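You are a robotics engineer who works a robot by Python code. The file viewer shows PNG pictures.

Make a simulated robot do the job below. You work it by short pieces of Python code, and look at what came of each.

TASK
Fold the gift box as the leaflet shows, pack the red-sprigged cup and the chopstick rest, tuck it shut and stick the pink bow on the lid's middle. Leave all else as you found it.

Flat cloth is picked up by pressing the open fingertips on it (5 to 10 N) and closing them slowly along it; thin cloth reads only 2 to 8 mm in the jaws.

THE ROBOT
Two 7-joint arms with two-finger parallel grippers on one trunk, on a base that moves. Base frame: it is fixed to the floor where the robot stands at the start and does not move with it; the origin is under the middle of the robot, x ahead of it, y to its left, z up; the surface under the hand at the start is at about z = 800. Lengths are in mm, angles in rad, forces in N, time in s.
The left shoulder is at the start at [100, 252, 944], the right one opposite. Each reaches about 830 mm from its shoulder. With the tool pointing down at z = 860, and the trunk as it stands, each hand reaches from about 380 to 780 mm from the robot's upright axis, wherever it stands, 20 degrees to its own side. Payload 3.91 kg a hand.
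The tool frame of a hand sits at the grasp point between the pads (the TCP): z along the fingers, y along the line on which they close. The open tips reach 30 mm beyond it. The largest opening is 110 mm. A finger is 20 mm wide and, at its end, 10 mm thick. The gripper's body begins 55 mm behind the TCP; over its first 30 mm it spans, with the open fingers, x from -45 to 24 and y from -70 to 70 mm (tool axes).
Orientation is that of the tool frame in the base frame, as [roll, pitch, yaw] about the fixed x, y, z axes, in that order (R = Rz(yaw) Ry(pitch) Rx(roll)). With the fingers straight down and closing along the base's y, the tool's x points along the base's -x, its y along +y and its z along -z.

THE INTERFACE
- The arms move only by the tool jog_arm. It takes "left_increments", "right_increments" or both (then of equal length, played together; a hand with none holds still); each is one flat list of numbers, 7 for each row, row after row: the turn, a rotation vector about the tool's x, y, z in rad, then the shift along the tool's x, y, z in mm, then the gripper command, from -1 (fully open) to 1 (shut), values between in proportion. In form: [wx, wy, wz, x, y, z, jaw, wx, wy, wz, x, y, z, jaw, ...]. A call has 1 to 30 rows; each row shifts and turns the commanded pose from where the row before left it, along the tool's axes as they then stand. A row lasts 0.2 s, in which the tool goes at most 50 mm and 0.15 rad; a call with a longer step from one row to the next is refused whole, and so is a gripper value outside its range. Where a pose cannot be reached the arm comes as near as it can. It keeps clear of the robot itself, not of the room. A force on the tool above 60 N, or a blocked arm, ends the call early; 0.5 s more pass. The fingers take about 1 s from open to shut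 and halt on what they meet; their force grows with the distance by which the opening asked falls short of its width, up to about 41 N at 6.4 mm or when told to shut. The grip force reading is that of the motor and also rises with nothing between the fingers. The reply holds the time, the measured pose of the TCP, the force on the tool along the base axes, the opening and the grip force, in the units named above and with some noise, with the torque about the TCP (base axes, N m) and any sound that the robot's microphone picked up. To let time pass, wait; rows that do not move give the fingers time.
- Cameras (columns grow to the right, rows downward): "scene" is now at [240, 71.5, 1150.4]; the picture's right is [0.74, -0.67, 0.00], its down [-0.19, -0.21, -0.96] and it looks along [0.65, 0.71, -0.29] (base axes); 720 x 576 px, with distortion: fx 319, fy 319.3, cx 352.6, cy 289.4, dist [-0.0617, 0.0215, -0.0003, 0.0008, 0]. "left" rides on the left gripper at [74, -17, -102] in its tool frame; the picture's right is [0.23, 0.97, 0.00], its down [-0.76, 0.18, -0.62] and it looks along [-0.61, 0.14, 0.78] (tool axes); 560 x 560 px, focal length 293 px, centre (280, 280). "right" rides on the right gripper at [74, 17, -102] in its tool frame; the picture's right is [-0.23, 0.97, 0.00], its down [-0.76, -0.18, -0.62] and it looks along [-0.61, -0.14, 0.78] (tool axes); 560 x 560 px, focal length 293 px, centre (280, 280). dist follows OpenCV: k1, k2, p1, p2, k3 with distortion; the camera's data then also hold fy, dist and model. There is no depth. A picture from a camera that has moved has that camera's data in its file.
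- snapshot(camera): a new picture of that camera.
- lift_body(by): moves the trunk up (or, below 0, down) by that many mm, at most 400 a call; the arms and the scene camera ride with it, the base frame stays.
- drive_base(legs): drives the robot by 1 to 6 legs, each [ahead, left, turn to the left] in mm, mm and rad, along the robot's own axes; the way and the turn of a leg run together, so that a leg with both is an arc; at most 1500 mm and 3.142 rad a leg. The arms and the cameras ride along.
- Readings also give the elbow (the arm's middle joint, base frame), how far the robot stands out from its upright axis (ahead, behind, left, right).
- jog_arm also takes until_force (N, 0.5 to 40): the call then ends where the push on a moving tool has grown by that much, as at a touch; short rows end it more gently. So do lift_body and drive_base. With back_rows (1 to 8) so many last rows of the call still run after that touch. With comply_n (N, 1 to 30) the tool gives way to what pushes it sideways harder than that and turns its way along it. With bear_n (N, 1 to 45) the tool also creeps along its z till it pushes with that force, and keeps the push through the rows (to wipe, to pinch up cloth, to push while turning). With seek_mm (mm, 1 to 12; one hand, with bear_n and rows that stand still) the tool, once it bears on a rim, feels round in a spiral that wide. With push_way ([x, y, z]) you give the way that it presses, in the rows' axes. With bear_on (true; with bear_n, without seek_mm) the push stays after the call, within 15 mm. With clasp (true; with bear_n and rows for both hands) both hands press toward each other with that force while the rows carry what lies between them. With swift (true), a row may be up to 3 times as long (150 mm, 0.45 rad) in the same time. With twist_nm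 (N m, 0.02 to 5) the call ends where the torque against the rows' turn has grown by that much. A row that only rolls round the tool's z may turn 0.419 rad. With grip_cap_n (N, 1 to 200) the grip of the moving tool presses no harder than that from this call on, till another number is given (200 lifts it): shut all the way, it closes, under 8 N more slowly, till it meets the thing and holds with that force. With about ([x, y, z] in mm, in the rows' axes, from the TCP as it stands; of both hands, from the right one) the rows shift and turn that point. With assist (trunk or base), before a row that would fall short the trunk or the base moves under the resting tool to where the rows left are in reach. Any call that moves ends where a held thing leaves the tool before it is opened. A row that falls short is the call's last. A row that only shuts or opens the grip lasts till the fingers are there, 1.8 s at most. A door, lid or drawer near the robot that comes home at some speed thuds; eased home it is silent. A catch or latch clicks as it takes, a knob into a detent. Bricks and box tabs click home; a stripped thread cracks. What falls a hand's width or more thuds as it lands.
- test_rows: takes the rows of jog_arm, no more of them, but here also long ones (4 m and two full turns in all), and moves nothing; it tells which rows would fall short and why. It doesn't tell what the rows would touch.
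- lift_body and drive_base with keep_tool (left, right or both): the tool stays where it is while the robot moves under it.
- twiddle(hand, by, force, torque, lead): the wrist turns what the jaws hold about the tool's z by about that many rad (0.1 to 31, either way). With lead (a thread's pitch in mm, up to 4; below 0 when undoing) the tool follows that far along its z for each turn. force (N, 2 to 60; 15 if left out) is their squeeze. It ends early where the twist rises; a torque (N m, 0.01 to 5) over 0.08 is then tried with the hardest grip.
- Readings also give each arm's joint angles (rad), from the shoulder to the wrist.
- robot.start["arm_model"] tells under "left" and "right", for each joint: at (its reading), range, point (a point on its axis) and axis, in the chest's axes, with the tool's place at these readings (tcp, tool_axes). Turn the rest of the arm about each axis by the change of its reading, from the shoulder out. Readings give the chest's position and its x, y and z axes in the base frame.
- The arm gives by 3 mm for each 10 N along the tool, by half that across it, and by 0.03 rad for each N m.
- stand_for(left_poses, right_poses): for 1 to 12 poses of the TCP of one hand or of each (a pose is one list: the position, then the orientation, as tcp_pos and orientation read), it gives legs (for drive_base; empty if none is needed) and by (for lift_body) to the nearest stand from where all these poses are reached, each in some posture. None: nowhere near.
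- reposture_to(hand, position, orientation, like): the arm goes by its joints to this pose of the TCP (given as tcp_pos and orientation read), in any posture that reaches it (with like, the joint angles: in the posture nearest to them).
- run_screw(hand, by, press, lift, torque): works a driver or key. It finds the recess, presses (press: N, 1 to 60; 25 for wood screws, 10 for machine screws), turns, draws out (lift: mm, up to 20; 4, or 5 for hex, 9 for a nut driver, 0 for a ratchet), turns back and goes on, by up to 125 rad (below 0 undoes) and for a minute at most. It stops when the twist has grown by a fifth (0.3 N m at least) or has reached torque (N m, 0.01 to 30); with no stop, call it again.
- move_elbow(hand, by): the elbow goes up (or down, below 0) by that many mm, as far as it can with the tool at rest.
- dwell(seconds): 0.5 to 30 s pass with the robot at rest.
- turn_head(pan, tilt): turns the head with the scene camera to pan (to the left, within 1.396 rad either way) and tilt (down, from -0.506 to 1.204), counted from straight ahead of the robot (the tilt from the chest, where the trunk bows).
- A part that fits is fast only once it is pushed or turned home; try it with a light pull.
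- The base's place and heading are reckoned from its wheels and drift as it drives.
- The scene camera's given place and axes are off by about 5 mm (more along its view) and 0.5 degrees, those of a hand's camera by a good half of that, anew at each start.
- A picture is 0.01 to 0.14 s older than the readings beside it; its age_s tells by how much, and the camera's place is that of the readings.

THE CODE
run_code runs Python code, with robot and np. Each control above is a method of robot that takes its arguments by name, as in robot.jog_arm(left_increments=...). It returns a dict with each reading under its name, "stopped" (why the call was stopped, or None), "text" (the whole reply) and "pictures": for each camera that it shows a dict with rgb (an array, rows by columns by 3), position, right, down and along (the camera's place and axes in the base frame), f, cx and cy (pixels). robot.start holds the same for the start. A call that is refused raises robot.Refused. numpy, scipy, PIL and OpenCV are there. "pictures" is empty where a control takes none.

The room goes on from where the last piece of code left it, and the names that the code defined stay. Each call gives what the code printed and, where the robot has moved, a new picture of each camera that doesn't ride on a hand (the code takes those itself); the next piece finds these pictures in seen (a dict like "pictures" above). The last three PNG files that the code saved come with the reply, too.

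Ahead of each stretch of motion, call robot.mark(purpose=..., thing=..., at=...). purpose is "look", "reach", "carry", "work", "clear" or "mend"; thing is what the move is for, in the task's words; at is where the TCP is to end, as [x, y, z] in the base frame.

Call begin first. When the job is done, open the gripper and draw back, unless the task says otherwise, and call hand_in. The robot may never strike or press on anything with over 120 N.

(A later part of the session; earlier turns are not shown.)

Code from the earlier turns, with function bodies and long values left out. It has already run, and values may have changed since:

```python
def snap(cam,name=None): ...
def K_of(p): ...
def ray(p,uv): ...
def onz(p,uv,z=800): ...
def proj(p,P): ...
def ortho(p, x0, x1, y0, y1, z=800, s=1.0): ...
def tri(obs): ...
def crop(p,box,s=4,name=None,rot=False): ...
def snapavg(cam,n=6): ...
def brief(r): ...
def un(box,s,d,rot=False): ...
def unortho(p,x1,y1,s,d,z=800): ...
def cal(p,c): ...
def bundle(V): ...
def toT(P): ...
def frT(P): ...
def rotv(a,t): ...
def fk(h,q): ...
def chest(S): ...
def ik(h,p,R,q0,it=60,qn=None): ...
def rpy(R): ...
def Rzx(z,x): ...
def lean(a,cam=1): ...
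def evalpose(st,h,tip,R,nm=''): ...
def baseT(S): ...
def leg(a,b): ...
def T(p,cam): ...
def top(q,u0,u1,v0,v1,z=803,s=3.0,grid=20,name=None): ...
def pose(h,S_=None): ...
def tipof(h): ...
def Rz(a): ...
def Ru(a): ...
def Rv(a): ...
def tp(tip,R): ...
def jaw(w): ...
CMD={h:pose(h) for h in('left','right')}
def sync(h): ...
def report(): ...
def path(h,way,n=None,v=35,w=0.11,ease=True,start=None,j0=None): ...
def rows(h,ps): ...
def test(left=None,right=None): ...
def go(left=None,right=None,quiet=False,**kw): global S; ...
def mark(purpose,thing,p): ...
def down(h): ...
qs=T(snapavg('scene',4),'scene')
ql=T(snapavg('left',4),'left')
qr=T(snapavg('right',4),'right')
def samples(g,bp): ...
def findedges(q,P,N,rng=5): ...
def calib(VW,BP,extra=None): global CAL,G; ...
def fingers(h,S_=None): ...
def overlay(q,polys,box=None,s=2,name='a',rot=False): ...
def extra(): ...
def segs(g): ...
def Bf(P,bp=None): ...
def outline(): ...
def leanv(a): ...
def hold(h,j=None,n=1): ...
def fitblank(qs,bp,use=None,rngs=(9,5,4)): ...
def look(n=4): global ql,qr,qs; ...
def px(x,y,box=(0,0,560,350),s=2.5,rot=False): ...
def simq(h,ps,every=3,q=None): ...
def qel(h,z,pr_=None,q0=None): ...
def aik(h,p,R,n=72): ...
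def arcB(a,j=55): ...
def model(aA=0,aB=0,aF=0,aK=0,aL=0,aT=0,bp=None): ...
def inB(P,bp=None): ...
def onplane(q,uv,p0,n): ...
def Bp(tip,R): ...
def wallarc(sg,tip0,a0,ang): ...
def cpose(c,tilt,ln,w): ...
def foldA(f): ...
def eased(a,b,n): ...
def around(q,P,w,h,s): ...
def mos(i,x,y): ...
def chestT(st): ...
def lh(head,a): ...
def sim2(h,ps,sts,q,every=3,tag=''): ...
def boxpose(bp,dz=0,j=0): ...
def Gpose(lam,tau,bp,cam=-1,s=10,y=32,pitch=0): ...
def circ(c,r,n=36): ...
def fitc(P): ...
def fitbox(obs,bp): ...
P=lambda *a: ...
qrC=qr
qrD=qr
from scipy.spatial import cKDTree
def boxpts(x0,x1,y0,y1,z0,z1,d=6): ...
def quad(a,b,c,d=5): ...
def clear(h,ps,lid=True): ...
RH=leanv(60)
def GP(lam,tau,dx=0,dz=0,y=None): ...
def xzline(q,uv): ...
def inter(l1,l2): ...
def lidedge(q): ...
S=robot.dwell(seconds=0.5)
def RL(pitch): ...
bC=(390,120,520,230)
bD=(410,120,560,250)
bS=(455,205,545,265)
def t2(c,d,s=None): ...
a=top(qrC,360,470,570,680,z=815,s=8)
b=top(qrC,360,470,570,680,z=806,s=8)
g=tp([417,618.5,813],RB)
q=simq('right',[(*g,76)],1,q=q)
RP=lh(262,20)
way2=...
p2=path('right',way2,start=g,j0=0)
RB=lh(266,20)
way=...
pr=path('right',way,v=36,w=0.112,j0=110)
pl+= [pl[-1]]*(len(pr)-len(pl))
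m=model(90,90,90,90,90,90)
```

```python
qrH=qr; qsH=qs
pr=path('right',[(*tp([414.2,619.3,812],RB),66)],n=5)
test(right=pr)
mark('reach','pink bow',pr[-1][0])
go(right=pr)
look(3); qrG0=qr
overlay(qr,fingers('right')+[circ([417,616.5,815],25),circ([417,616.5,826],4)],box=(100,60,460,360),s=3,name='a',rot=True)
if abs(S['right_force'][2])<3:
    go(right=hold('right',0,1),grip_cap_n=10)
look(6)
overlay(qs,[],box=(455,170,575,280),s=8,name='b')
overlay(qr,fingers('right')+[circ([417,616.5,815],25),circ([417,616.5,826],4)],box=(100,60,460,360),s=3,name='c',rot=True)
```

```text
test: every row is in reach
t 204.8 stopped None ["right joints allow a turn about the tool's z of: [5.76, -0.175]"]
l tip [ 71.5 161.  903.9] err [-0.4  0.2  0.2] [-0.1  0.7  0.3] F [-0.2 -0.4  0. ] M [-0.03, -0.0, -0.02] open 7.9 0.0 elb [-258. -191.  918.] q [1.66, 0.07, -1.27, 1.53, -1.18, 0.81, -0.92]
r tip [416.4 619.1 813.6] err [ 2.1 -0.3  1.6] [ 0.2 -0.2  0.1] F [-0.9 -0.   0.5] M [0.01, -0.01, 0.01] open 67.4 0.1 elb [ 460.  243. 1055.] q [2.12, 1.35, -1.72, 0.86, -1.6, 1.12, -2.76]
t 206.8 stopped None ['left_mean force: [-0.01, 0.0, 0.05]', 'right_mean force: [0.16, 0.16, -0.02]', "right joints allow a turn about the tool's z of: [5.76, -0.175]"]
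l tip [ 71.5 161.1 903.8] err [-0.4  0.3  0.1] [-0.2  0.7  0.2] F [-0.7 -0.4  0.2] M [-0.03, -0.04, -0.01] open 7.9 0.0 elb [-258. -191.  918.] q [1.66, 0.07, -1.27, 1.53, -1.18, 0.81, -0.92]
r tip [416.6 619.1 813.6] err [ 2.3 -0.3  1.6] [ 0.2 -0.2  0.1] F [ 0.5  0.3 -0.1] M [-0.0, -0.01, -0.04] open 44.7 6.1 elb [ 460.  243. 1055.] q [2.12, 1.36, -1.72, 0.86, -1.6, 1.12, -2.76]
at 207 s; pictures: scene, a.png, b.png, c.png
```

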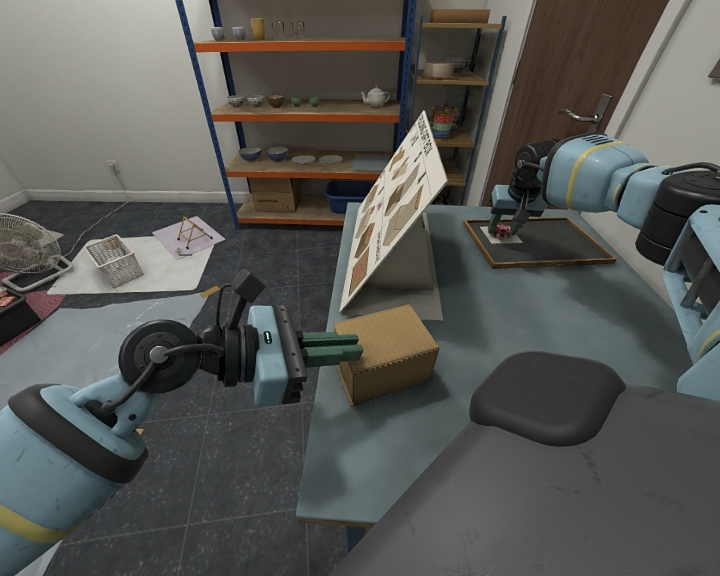

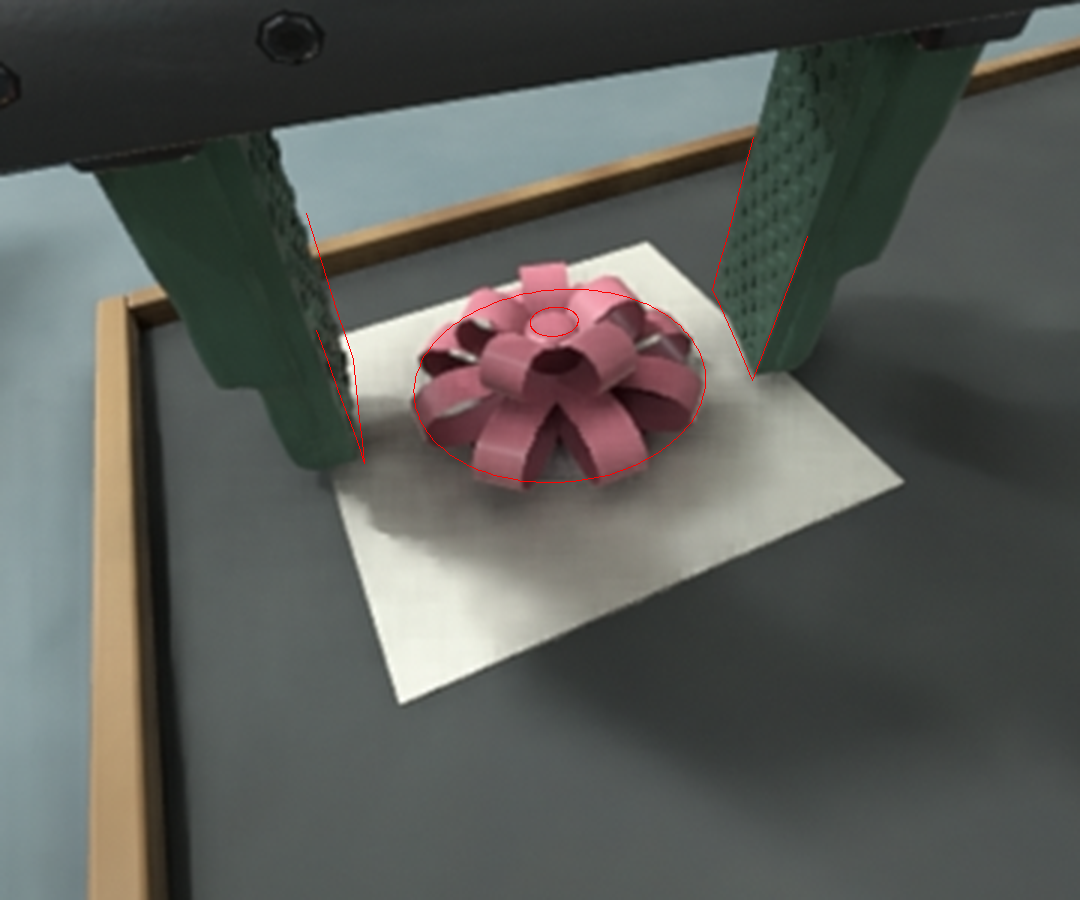

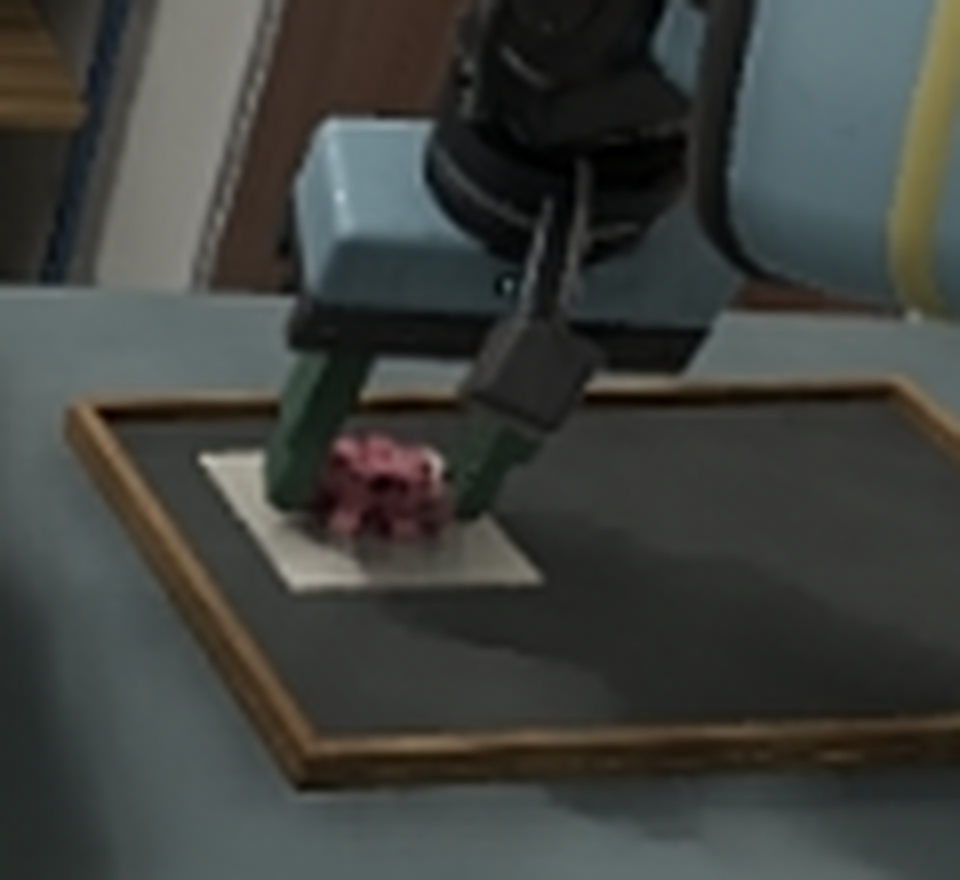

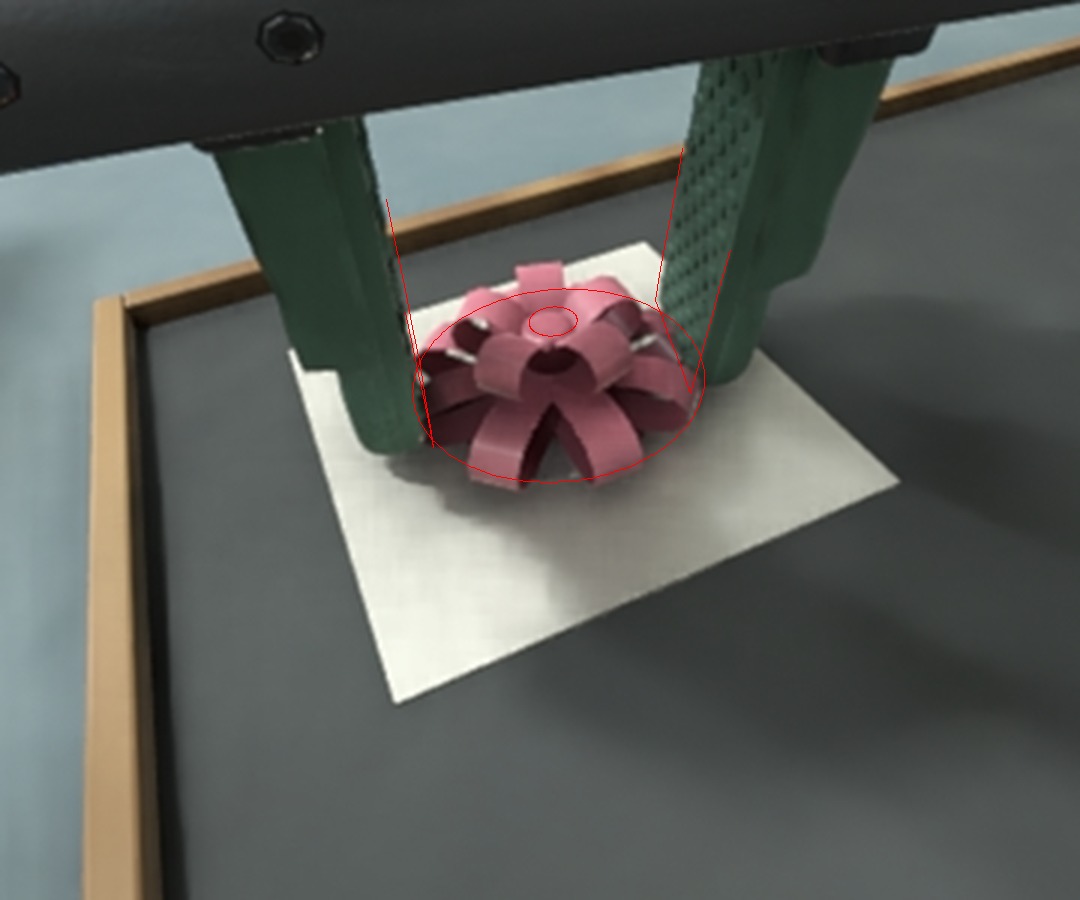

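```python
qrG=qr; poseG=pose('right')
bow_in_tool=poseG[1].T@(np.array([416.4,616.3,806.3])-poseG[0]); print(bow_in_tool)
pr=[(*tp([414.2,619.3-dv,812+dz],RB),0) for dv,dz in[(0,3),(0,10),(3,22),(9,36)]]
mark('carry','pink bow',tp(Bf([0,0,886]),RB)[0])
go(right=pr)
look(6)
overlay(qs,[],box=(455,170,575,280),s=8,name='b')
overlay(qr,fingers('right'),box=(100,60,460,360),s=3,name='c',rot=True)
```

```text
[ 5.2  0.  35.9]
t 208.1 stopped None ["right joints allow a turn about the tool's z of: [5.585, -0.175]"]
l tip [ 71.5 161.1 903.8] err [-0.4  0.3  0.1] [-0.2  0.7  0.2] F [0.4 0.2 0.2] M [-0.01, -0.04, 0.03] open 7.9 0.0 elb [-258. -191.  918.] q [1.66, 0.07, -1.27, 1.53, -1.18, 0.81, -0.92]
r tip [416.9 610.1 851.2] err [ 2.6 -0.3  3.2] [ 0.2 -0.2 -0.1] F [ 0.1 -0.2 -0.7] M [0.02, 0.0, -0.01] open 44.7 5.6 elb [ 479.  234. 1063.] q [2.2, 1.41, -1.68, 0.95, -1.68, 1.22, -2.73]
at 208 s; pictures: scene, b.png, c.png
```

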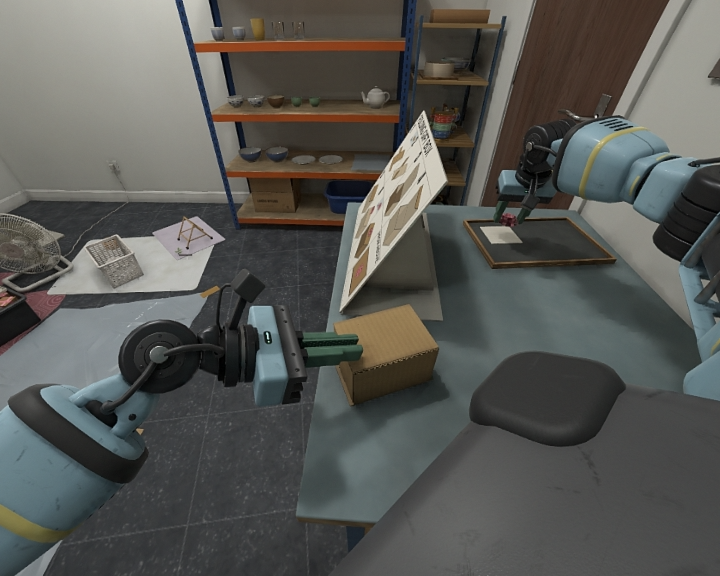

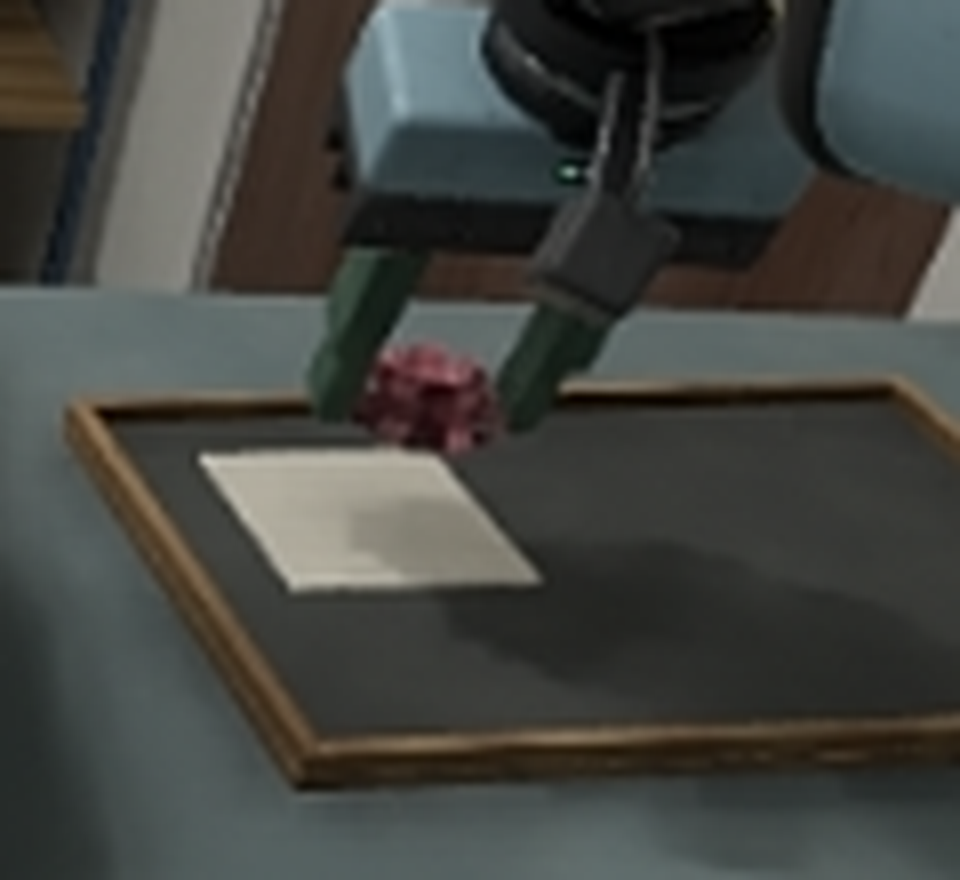

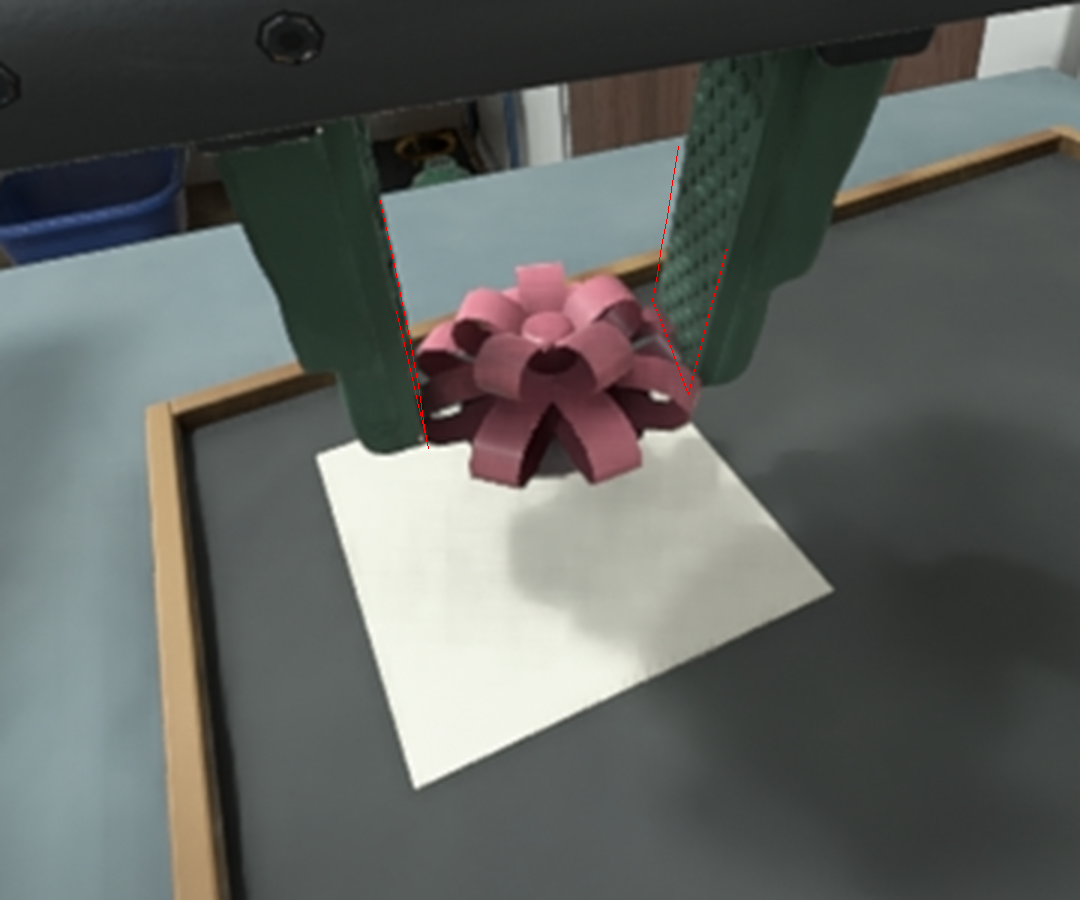

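```python
RP=lh(258,20)
def bowpose(P,R=RP): return (np.array(P,float)-R@bow_in_tool,R)
way2=[(*tp([405,520,890],lh(263,17)),0),(*tp([350,340,913],lh(256,6)),0),(*tp([272,255,916],lh(252,3)),0),(*tp([165,215,914],lh(255,13)),0),(*bowpose(Bf([0.5,-10,901]),lh(258,19)),0),(*bowpose(Bf([0.5,0,890])),0)]
p2=path('right',way2,v=33); print(len(p2)); simq('right',p2,2); clear('right',[(p,R,45) for p,R,_ in p2],lid=False); test(right=p2)
def handpts(h,p,R,w):
    return np.r_[boxpts(-11,11,w/2,w/2+21,-55,5),boxpts(-11,11,-w/2-21,-w/2,-55,5),boxpts(-10,10,w/2,w/2+11,5,30),boxpts(-10,10,-w/2-11,-w/2,5,30),boxpts(-30,30,-70,70,-110,-55),boxpts(-47,-24,-30,30,-115,-65),boxpts(60,100,(17 if h=='right' else -17)-20,(17 if h=='right' else -17)+20,-135,-92)]@R.T+p
for lp in [CMD['left'],Bp([-28,48,889],RL(17))]:
    tl=cKDTree(handpts('left',*lp,8)); print([int(tl.query(handpts('right',p,R,66))[0].min()) for p,R,_ in p2[-5:]+[(*bowpose(Bf([0.5,0,879])),0)]])
```

```text
18
0 [2.23, 1.47, -1.67, 1.09, -1.72, 1.28, -2.64] 0.0 E [ 496.  222. 1064.] W [ 406.  517. 1065.]
2 [2.29, 1.59, -1.63, 1.34, -1.78, 1.41, -2.5] 0.0 E [ 528.  197. 1062.] W [ 400.  477. 1088.]
4 [2.32, 1.69, -1.59, 1.59, -1.78, 1.55, -2.34] 0.0 E [ 552.  174. 1058.] W [ 387.  430. 1107.]
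6 [2.34, 1.78, -1.56, 1.84, -1.71, 1.69, -2.13] 0.0 E [ 570.  153. 1053.] W [ 365.  374. 1120.]
8 [2.37, 1.83, -1.53, 2.09, -1.59, 1.81, -1.88] 0.0 E [ 580.  138. 1049.] W [ 340.  313. 1132.]
10 [2.38, 1.76, -1.52, 2.28, -1.48, 1.82, -1.54] 0.0 E [ 565.  158. 1055.] W [ 285.  260. 1135.]
12 [2.37, 1.56, -1.53, 2.4, -1.48, 1.8, -1.24] 0.0 E [ 522.  202. 1070.] W [ 220.  212. 1133.]
14 [2.36, 1.33, -1.54, 2.44, -1.53, 1.81, -1.0] 0.0 E [ 456.  244. 1086.] W [ 159.  172. 1129.]
16 [2.34, 1.12, -1.58, 2.41, -1.62, 1.83, -0.89] 0.0 E [ 391.  268. 1096.] W [ 109.  145. 1118.]
17 [2.32, 1.04, -1.61, 2.4, -1.67, 1.83, -0.83] 0.0 E [ 366.  274. 1095.] W [  91.  134. 1104.]
right leaflet [144, 143, 141, 140, 133, 125, 118, 107, 92, 70, 51, 34, 41, 51, 63, 77, 85, 91] 
  box [296, 285, 274, 264, 247, 232, 218, 200, 174, 140, 106, 74, 46, 34, 33, 30, 27, 15] 
  table 54
test: every row is in reach
[92, 65, 44, 33, 20, 16]
[97, 71, 52, 38, 26, 21]
at 208 s; pictures: scene
```

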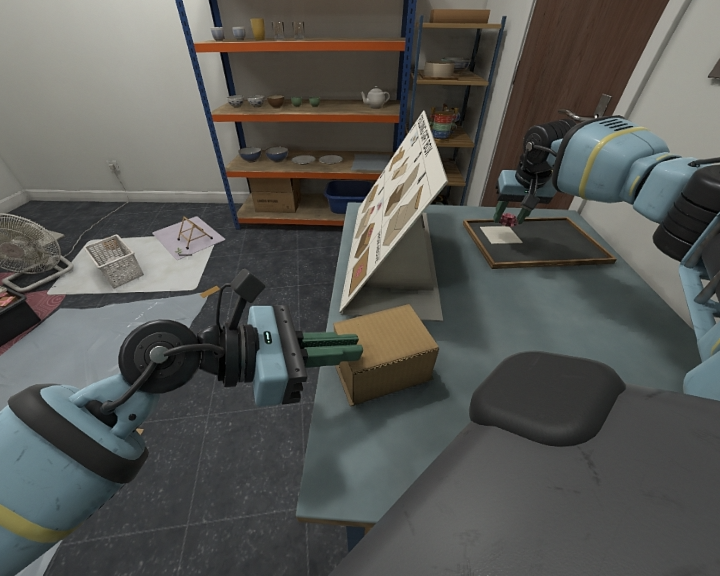

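```python
way2=[(*tp([405,520,890],lh(263,17)),0),(*tp([352,335,913],lh(256,6)),0),(*tp([275,245,916],lh(253,3)),0),(*tp([165,211,914],lh(255,13)),0),(*bowpose(Bf([0.5,-10,901]),lh(258,19)),0),(*bowpose(Bf([0.5,0,890])),0)]
p2=path('right',way2,v=33)
pl=[(*Bp(p,RL(17)),7) for p in[(-29,49,901),(-30,50.5,896),(-31,51,892),(-31,51,889.5),(-31,51,888),(-31,51,887)]]
pl=hold('left',n=len(p2)-len(pl)-1)+pl+[pl[-1]]
assert test(pl,p2)
mark('carry','pink bow',bowpose(Bf([0.5,0,879]))[0])
go(pl,p2)
p,R=pose('right'); print('bow',inB(p+R@bow_in_tool),'left',inB(tipof('left')))
look(6)
LID=Bf([(47,-62.5,879),(47,62.5,879),(-45,62.5,879),(-45,-62.5,879),(47,-62.5,879)])
overlay(qs,[LID],box=(300,250,480,420),s=6,name='a')
overlay(ql,[LID],box=(40,60,460,400),s=2.5,name='b')
overlay(qr,[LID],box=(60,60,500,400),s=2.5,name='c',rot=True)
```

```text
test: every row is in reach
t 212.1 stopped None ["left joints allow a turn about the tool's z of: [2.094, -5.411]", "right joints allow a turn about the tool's z of: [3.84, -2.094]"]
l tip [ 69.3 156.8 889.1] err [-1.1 -0.1  2.2] [0.1 0.2 0.2] F [0.6 0.2 5.3] M [0.07, -0.15, 0.0] open 7.9 0.0 elb [-263. -196.  910.] q [1.63, 0.09, -1.28, 1.54, -1.18, 0.81, -0.95]
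r tip [108.8 207.2 899.1] err [ 2.1 -0.7  1.8] [ 0.2 -0.1  0. ] F [-0.4  0.2  1.2] M [0.02, 0.02, 0.0] open 44.7 5.6 elb [ 369.  273. 1098.] q [2.3, 1.05, -1.6, 2.4, -1.68, 1.83, -0.83]
bow [ -0.8  -1.8 891.8] left [-30.5  52.1 889.1]
at 212 s; pictures: scene, a.png, b.png, c.png
```

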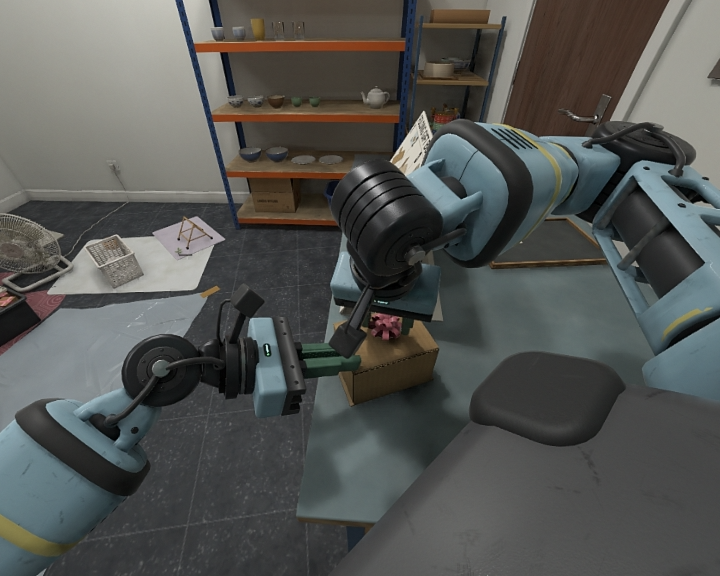

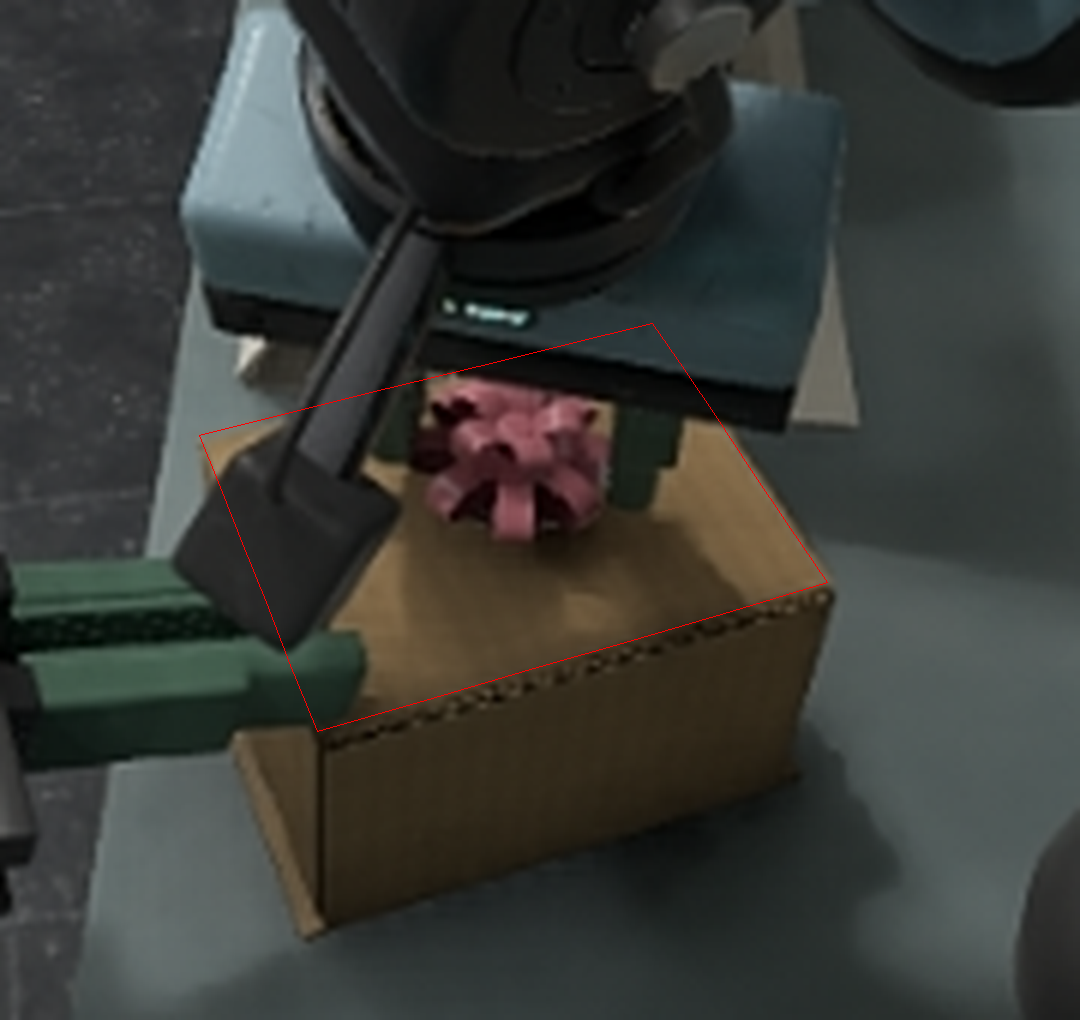

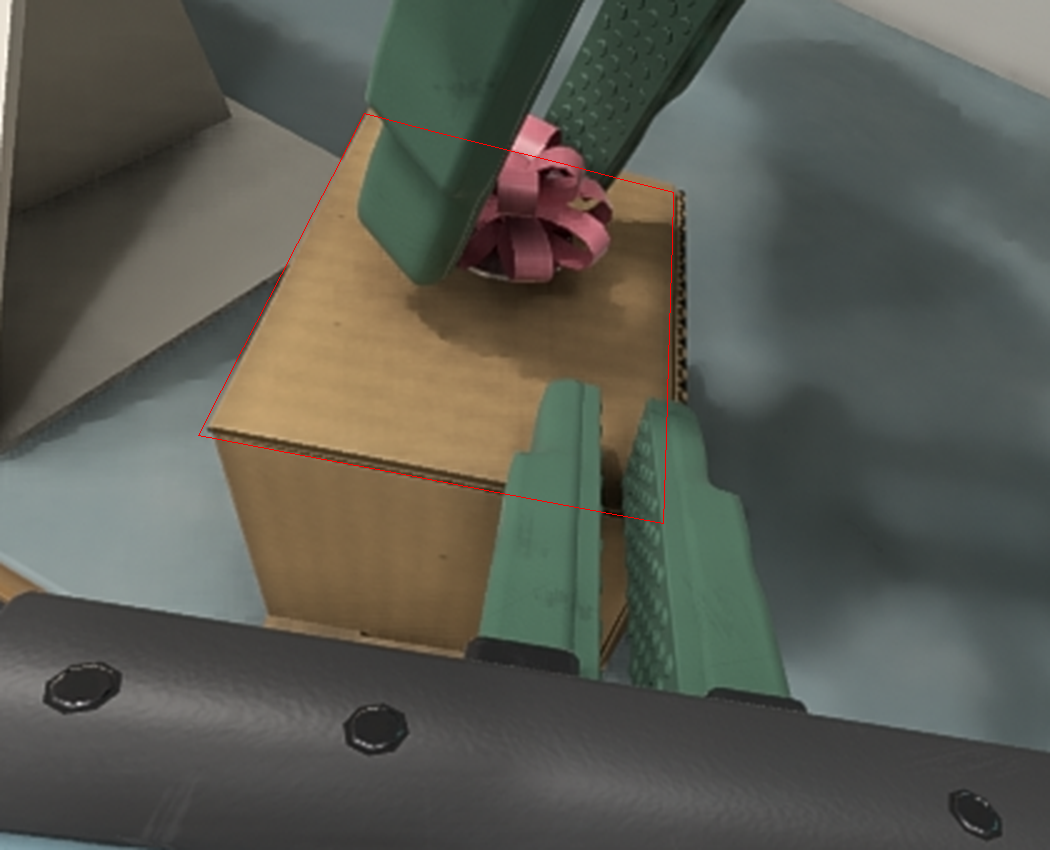

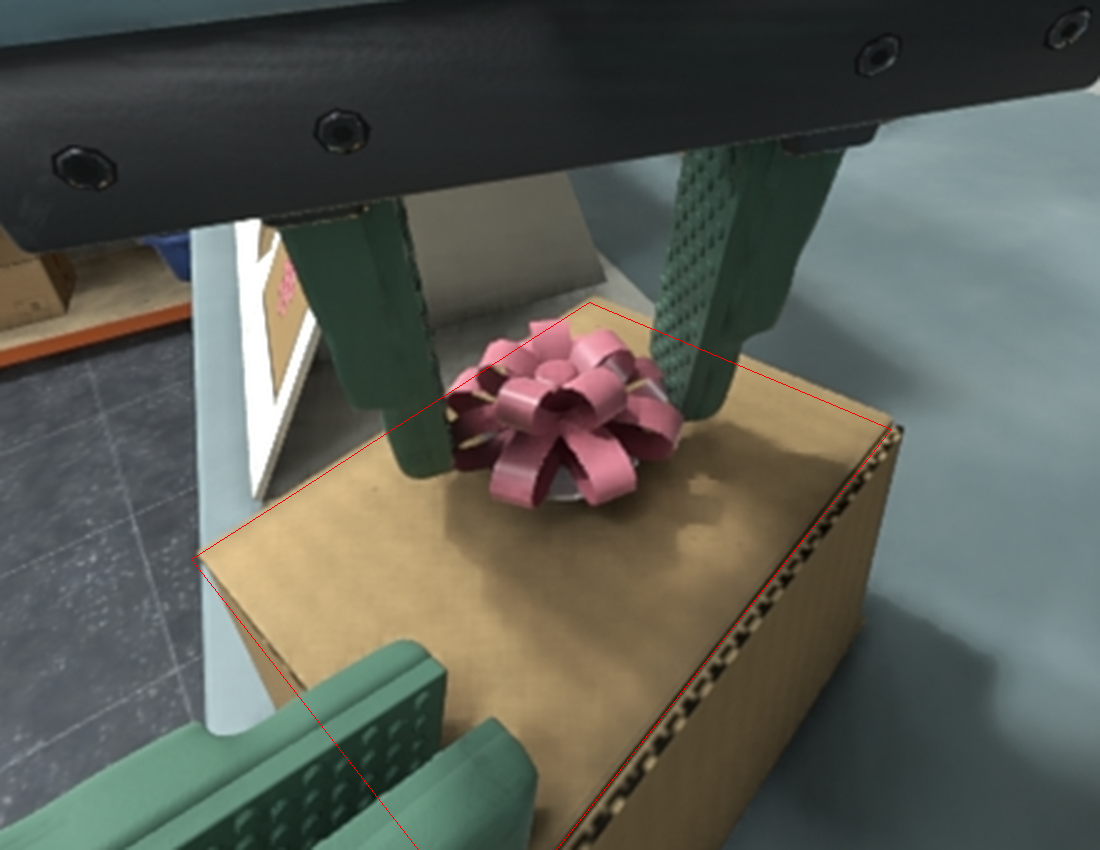

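```python
bS=(300,250,480,420);bL=(40,60,460,400);bR=(60,60,500,400)
sp=lambda x,y:(qs,px(x,y,bS,6)); lp=lambda x,y:(ql,px(x,y,bL,2.5)); rp=lambda x,y:(qr,px(x,y,bR,2.5,True))
for nm,o in dict(backleft=[sp(203,440),lp(208,428),rp(198,552)],frontright=[sp(830,582),lp(675,185),rp(893,419)],knob=[sp(521,413),rp(556,373)]).items():
    X,r=tri(o); print(nm,inB(X),np.round(r,1))
print([inB(onz(*rp(*c),879)) for c in[(198,552),(893,419),(593,297)]])
print(inB(onz(*rp(556,373),891.8+20)))
c=p+R@bow_in_tool
polys=[circ(c,19),circ(c+[0,0,9],24),circ(c+[0,0,20],4)]
overlay(qs,polys,box=(350,295,420,365),s=12,name='a')
overlay(ql,polys,box=(180,90,320,200),s=7,name='b')
overlay(qr,polys,box=(200,170,350,290),s=7,name='c',rot=True)
```

```text
backleft [ 45.   61.7 880.6] [1.1 0.2 1. ]
frontright [-45.  -63.  880.7] [1.1 0.3 0.8]
knob [  2.   -3.2 909.1] [0.3 0.3]
[array([[ 47.9,  60.8, 879. ]]), array([[-43.9, -66.2, 879. ]]), array([[ 48.3, -65.8, 879. ]])]
[[ -1.   -0.6 911.8]]
at 212 s; pictures: a.png, b.png, c.png
```

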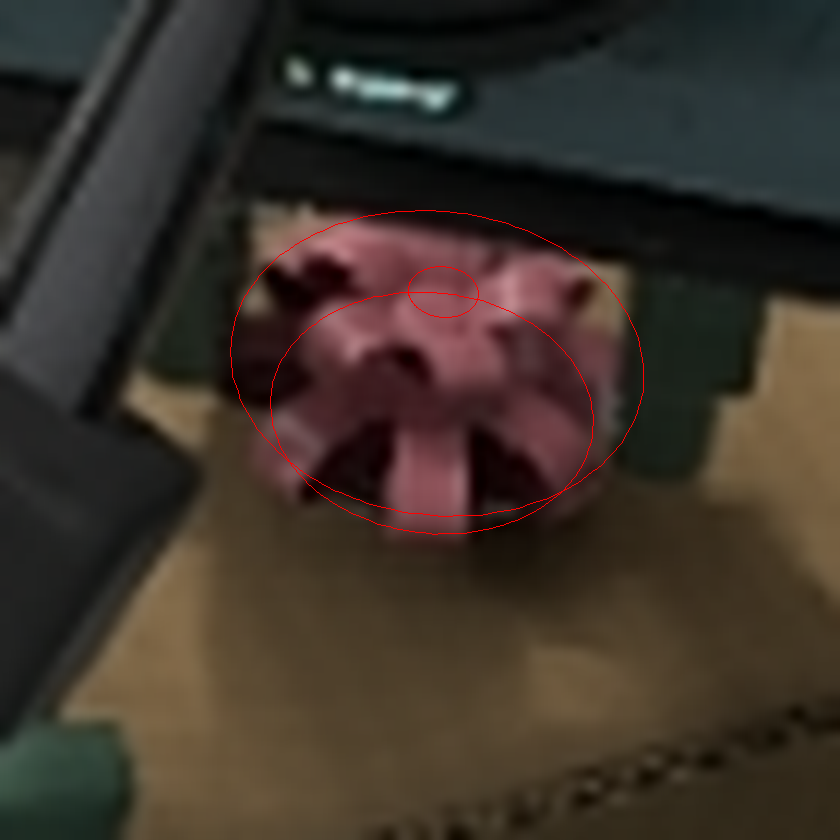

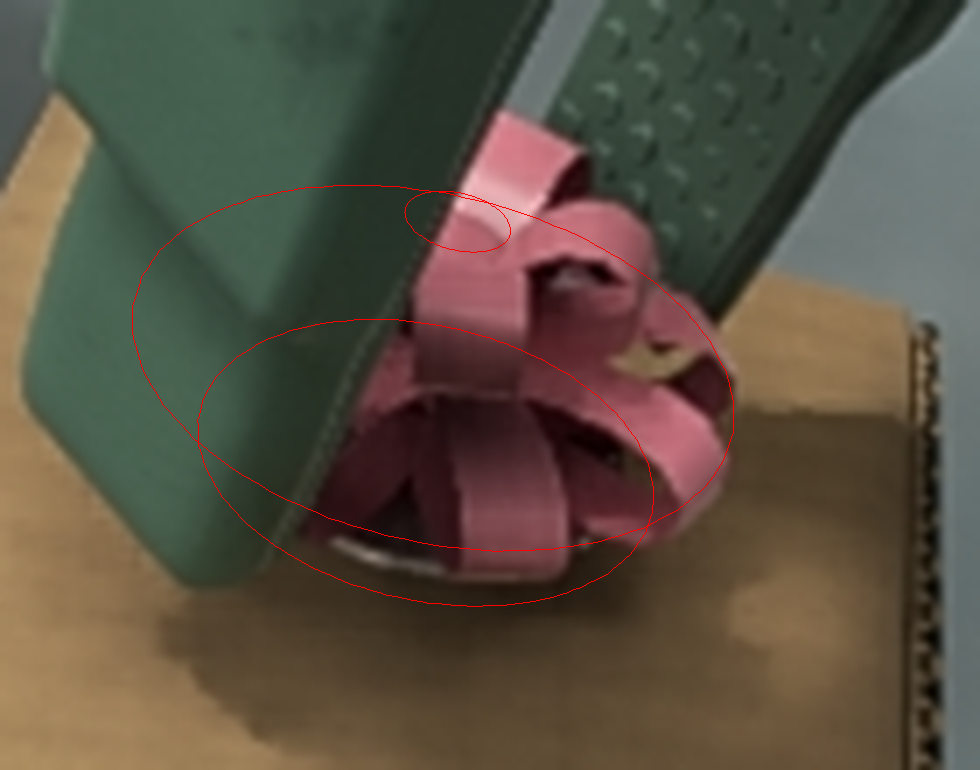

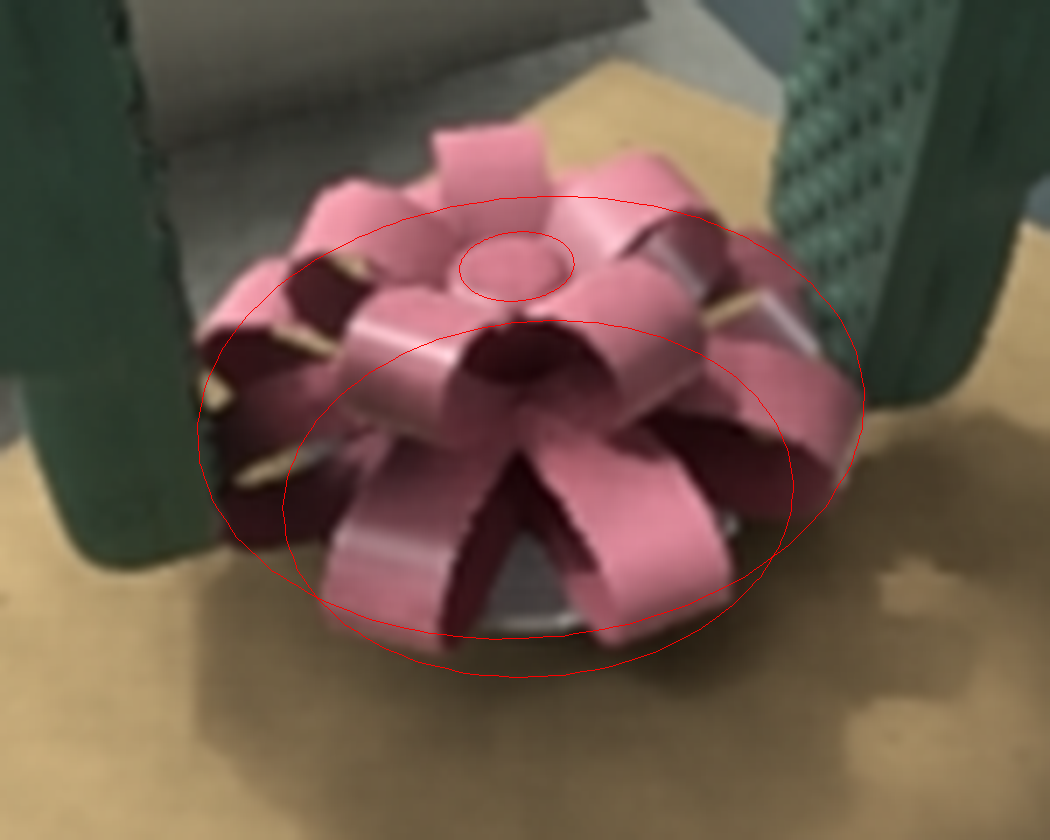

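```python
pr=[(*bowpose(Bf([1.5,-0.3,z])),0) for z in(886,882,879,877,875.3,874,873.2)]
pr+=[pr[-1]]*4
mark('work','pink bow (press onto the lid)',bowpose(Bf([1.5,-0.3,879]))[0])
go(right=pr,until_force=16,grip_cap_n=14)
p,R=pose('right'); print('bow',inB(p+R@bow_in_tool),'left',inB(tipof('left')))
look(6)
overlay(qs,[],box=(320,280,460,410),s=7,name='a')
overlay(ql,[],box=(160,90,340,230),s=6,name='b')
overlay(qr,[],box=(180,150,380,310),s=5,name='c',rot=True)
```

```text
t 214.4 stopped None ['left_mean force: [0.29, -0.09, 5.68]', 'right_mean force: [1.33, 1.74, 12.38]', "right joints allow a turn about the tool's z of: [3.84, -2.094]"]
l tip [ 69.4 156.3 889.1] err [-0.9 -0.5  2.2] [0.1 0.2 0.1] F [-0.3  0.5  5.5] M [0.08, -0.12, 0.0] open 7.9 0.0 elb [-263. -196.  910.] q [1.63, 0.09, -1.28, 1.54, -1.18, 0.81, -0.95]
r tip [108.  209.  885.9] err [ 1.4 -0.1  5.3] [ 0.5 -0.  -0.2] F [ 0.9  2.  11.9] M [0.1, -0.08, 0.01] open 44.3 11.5 elb [ 367.  274. 1089.] q [2.27, 1.05, -1.61, 2.41, -1.73, 1.82, -0.82]
bow [  1.2  -1.7 878.5] left [-31.1  52.1 889.1]
at 214 s; pictures: scene, a.png, b.png, c.png
```

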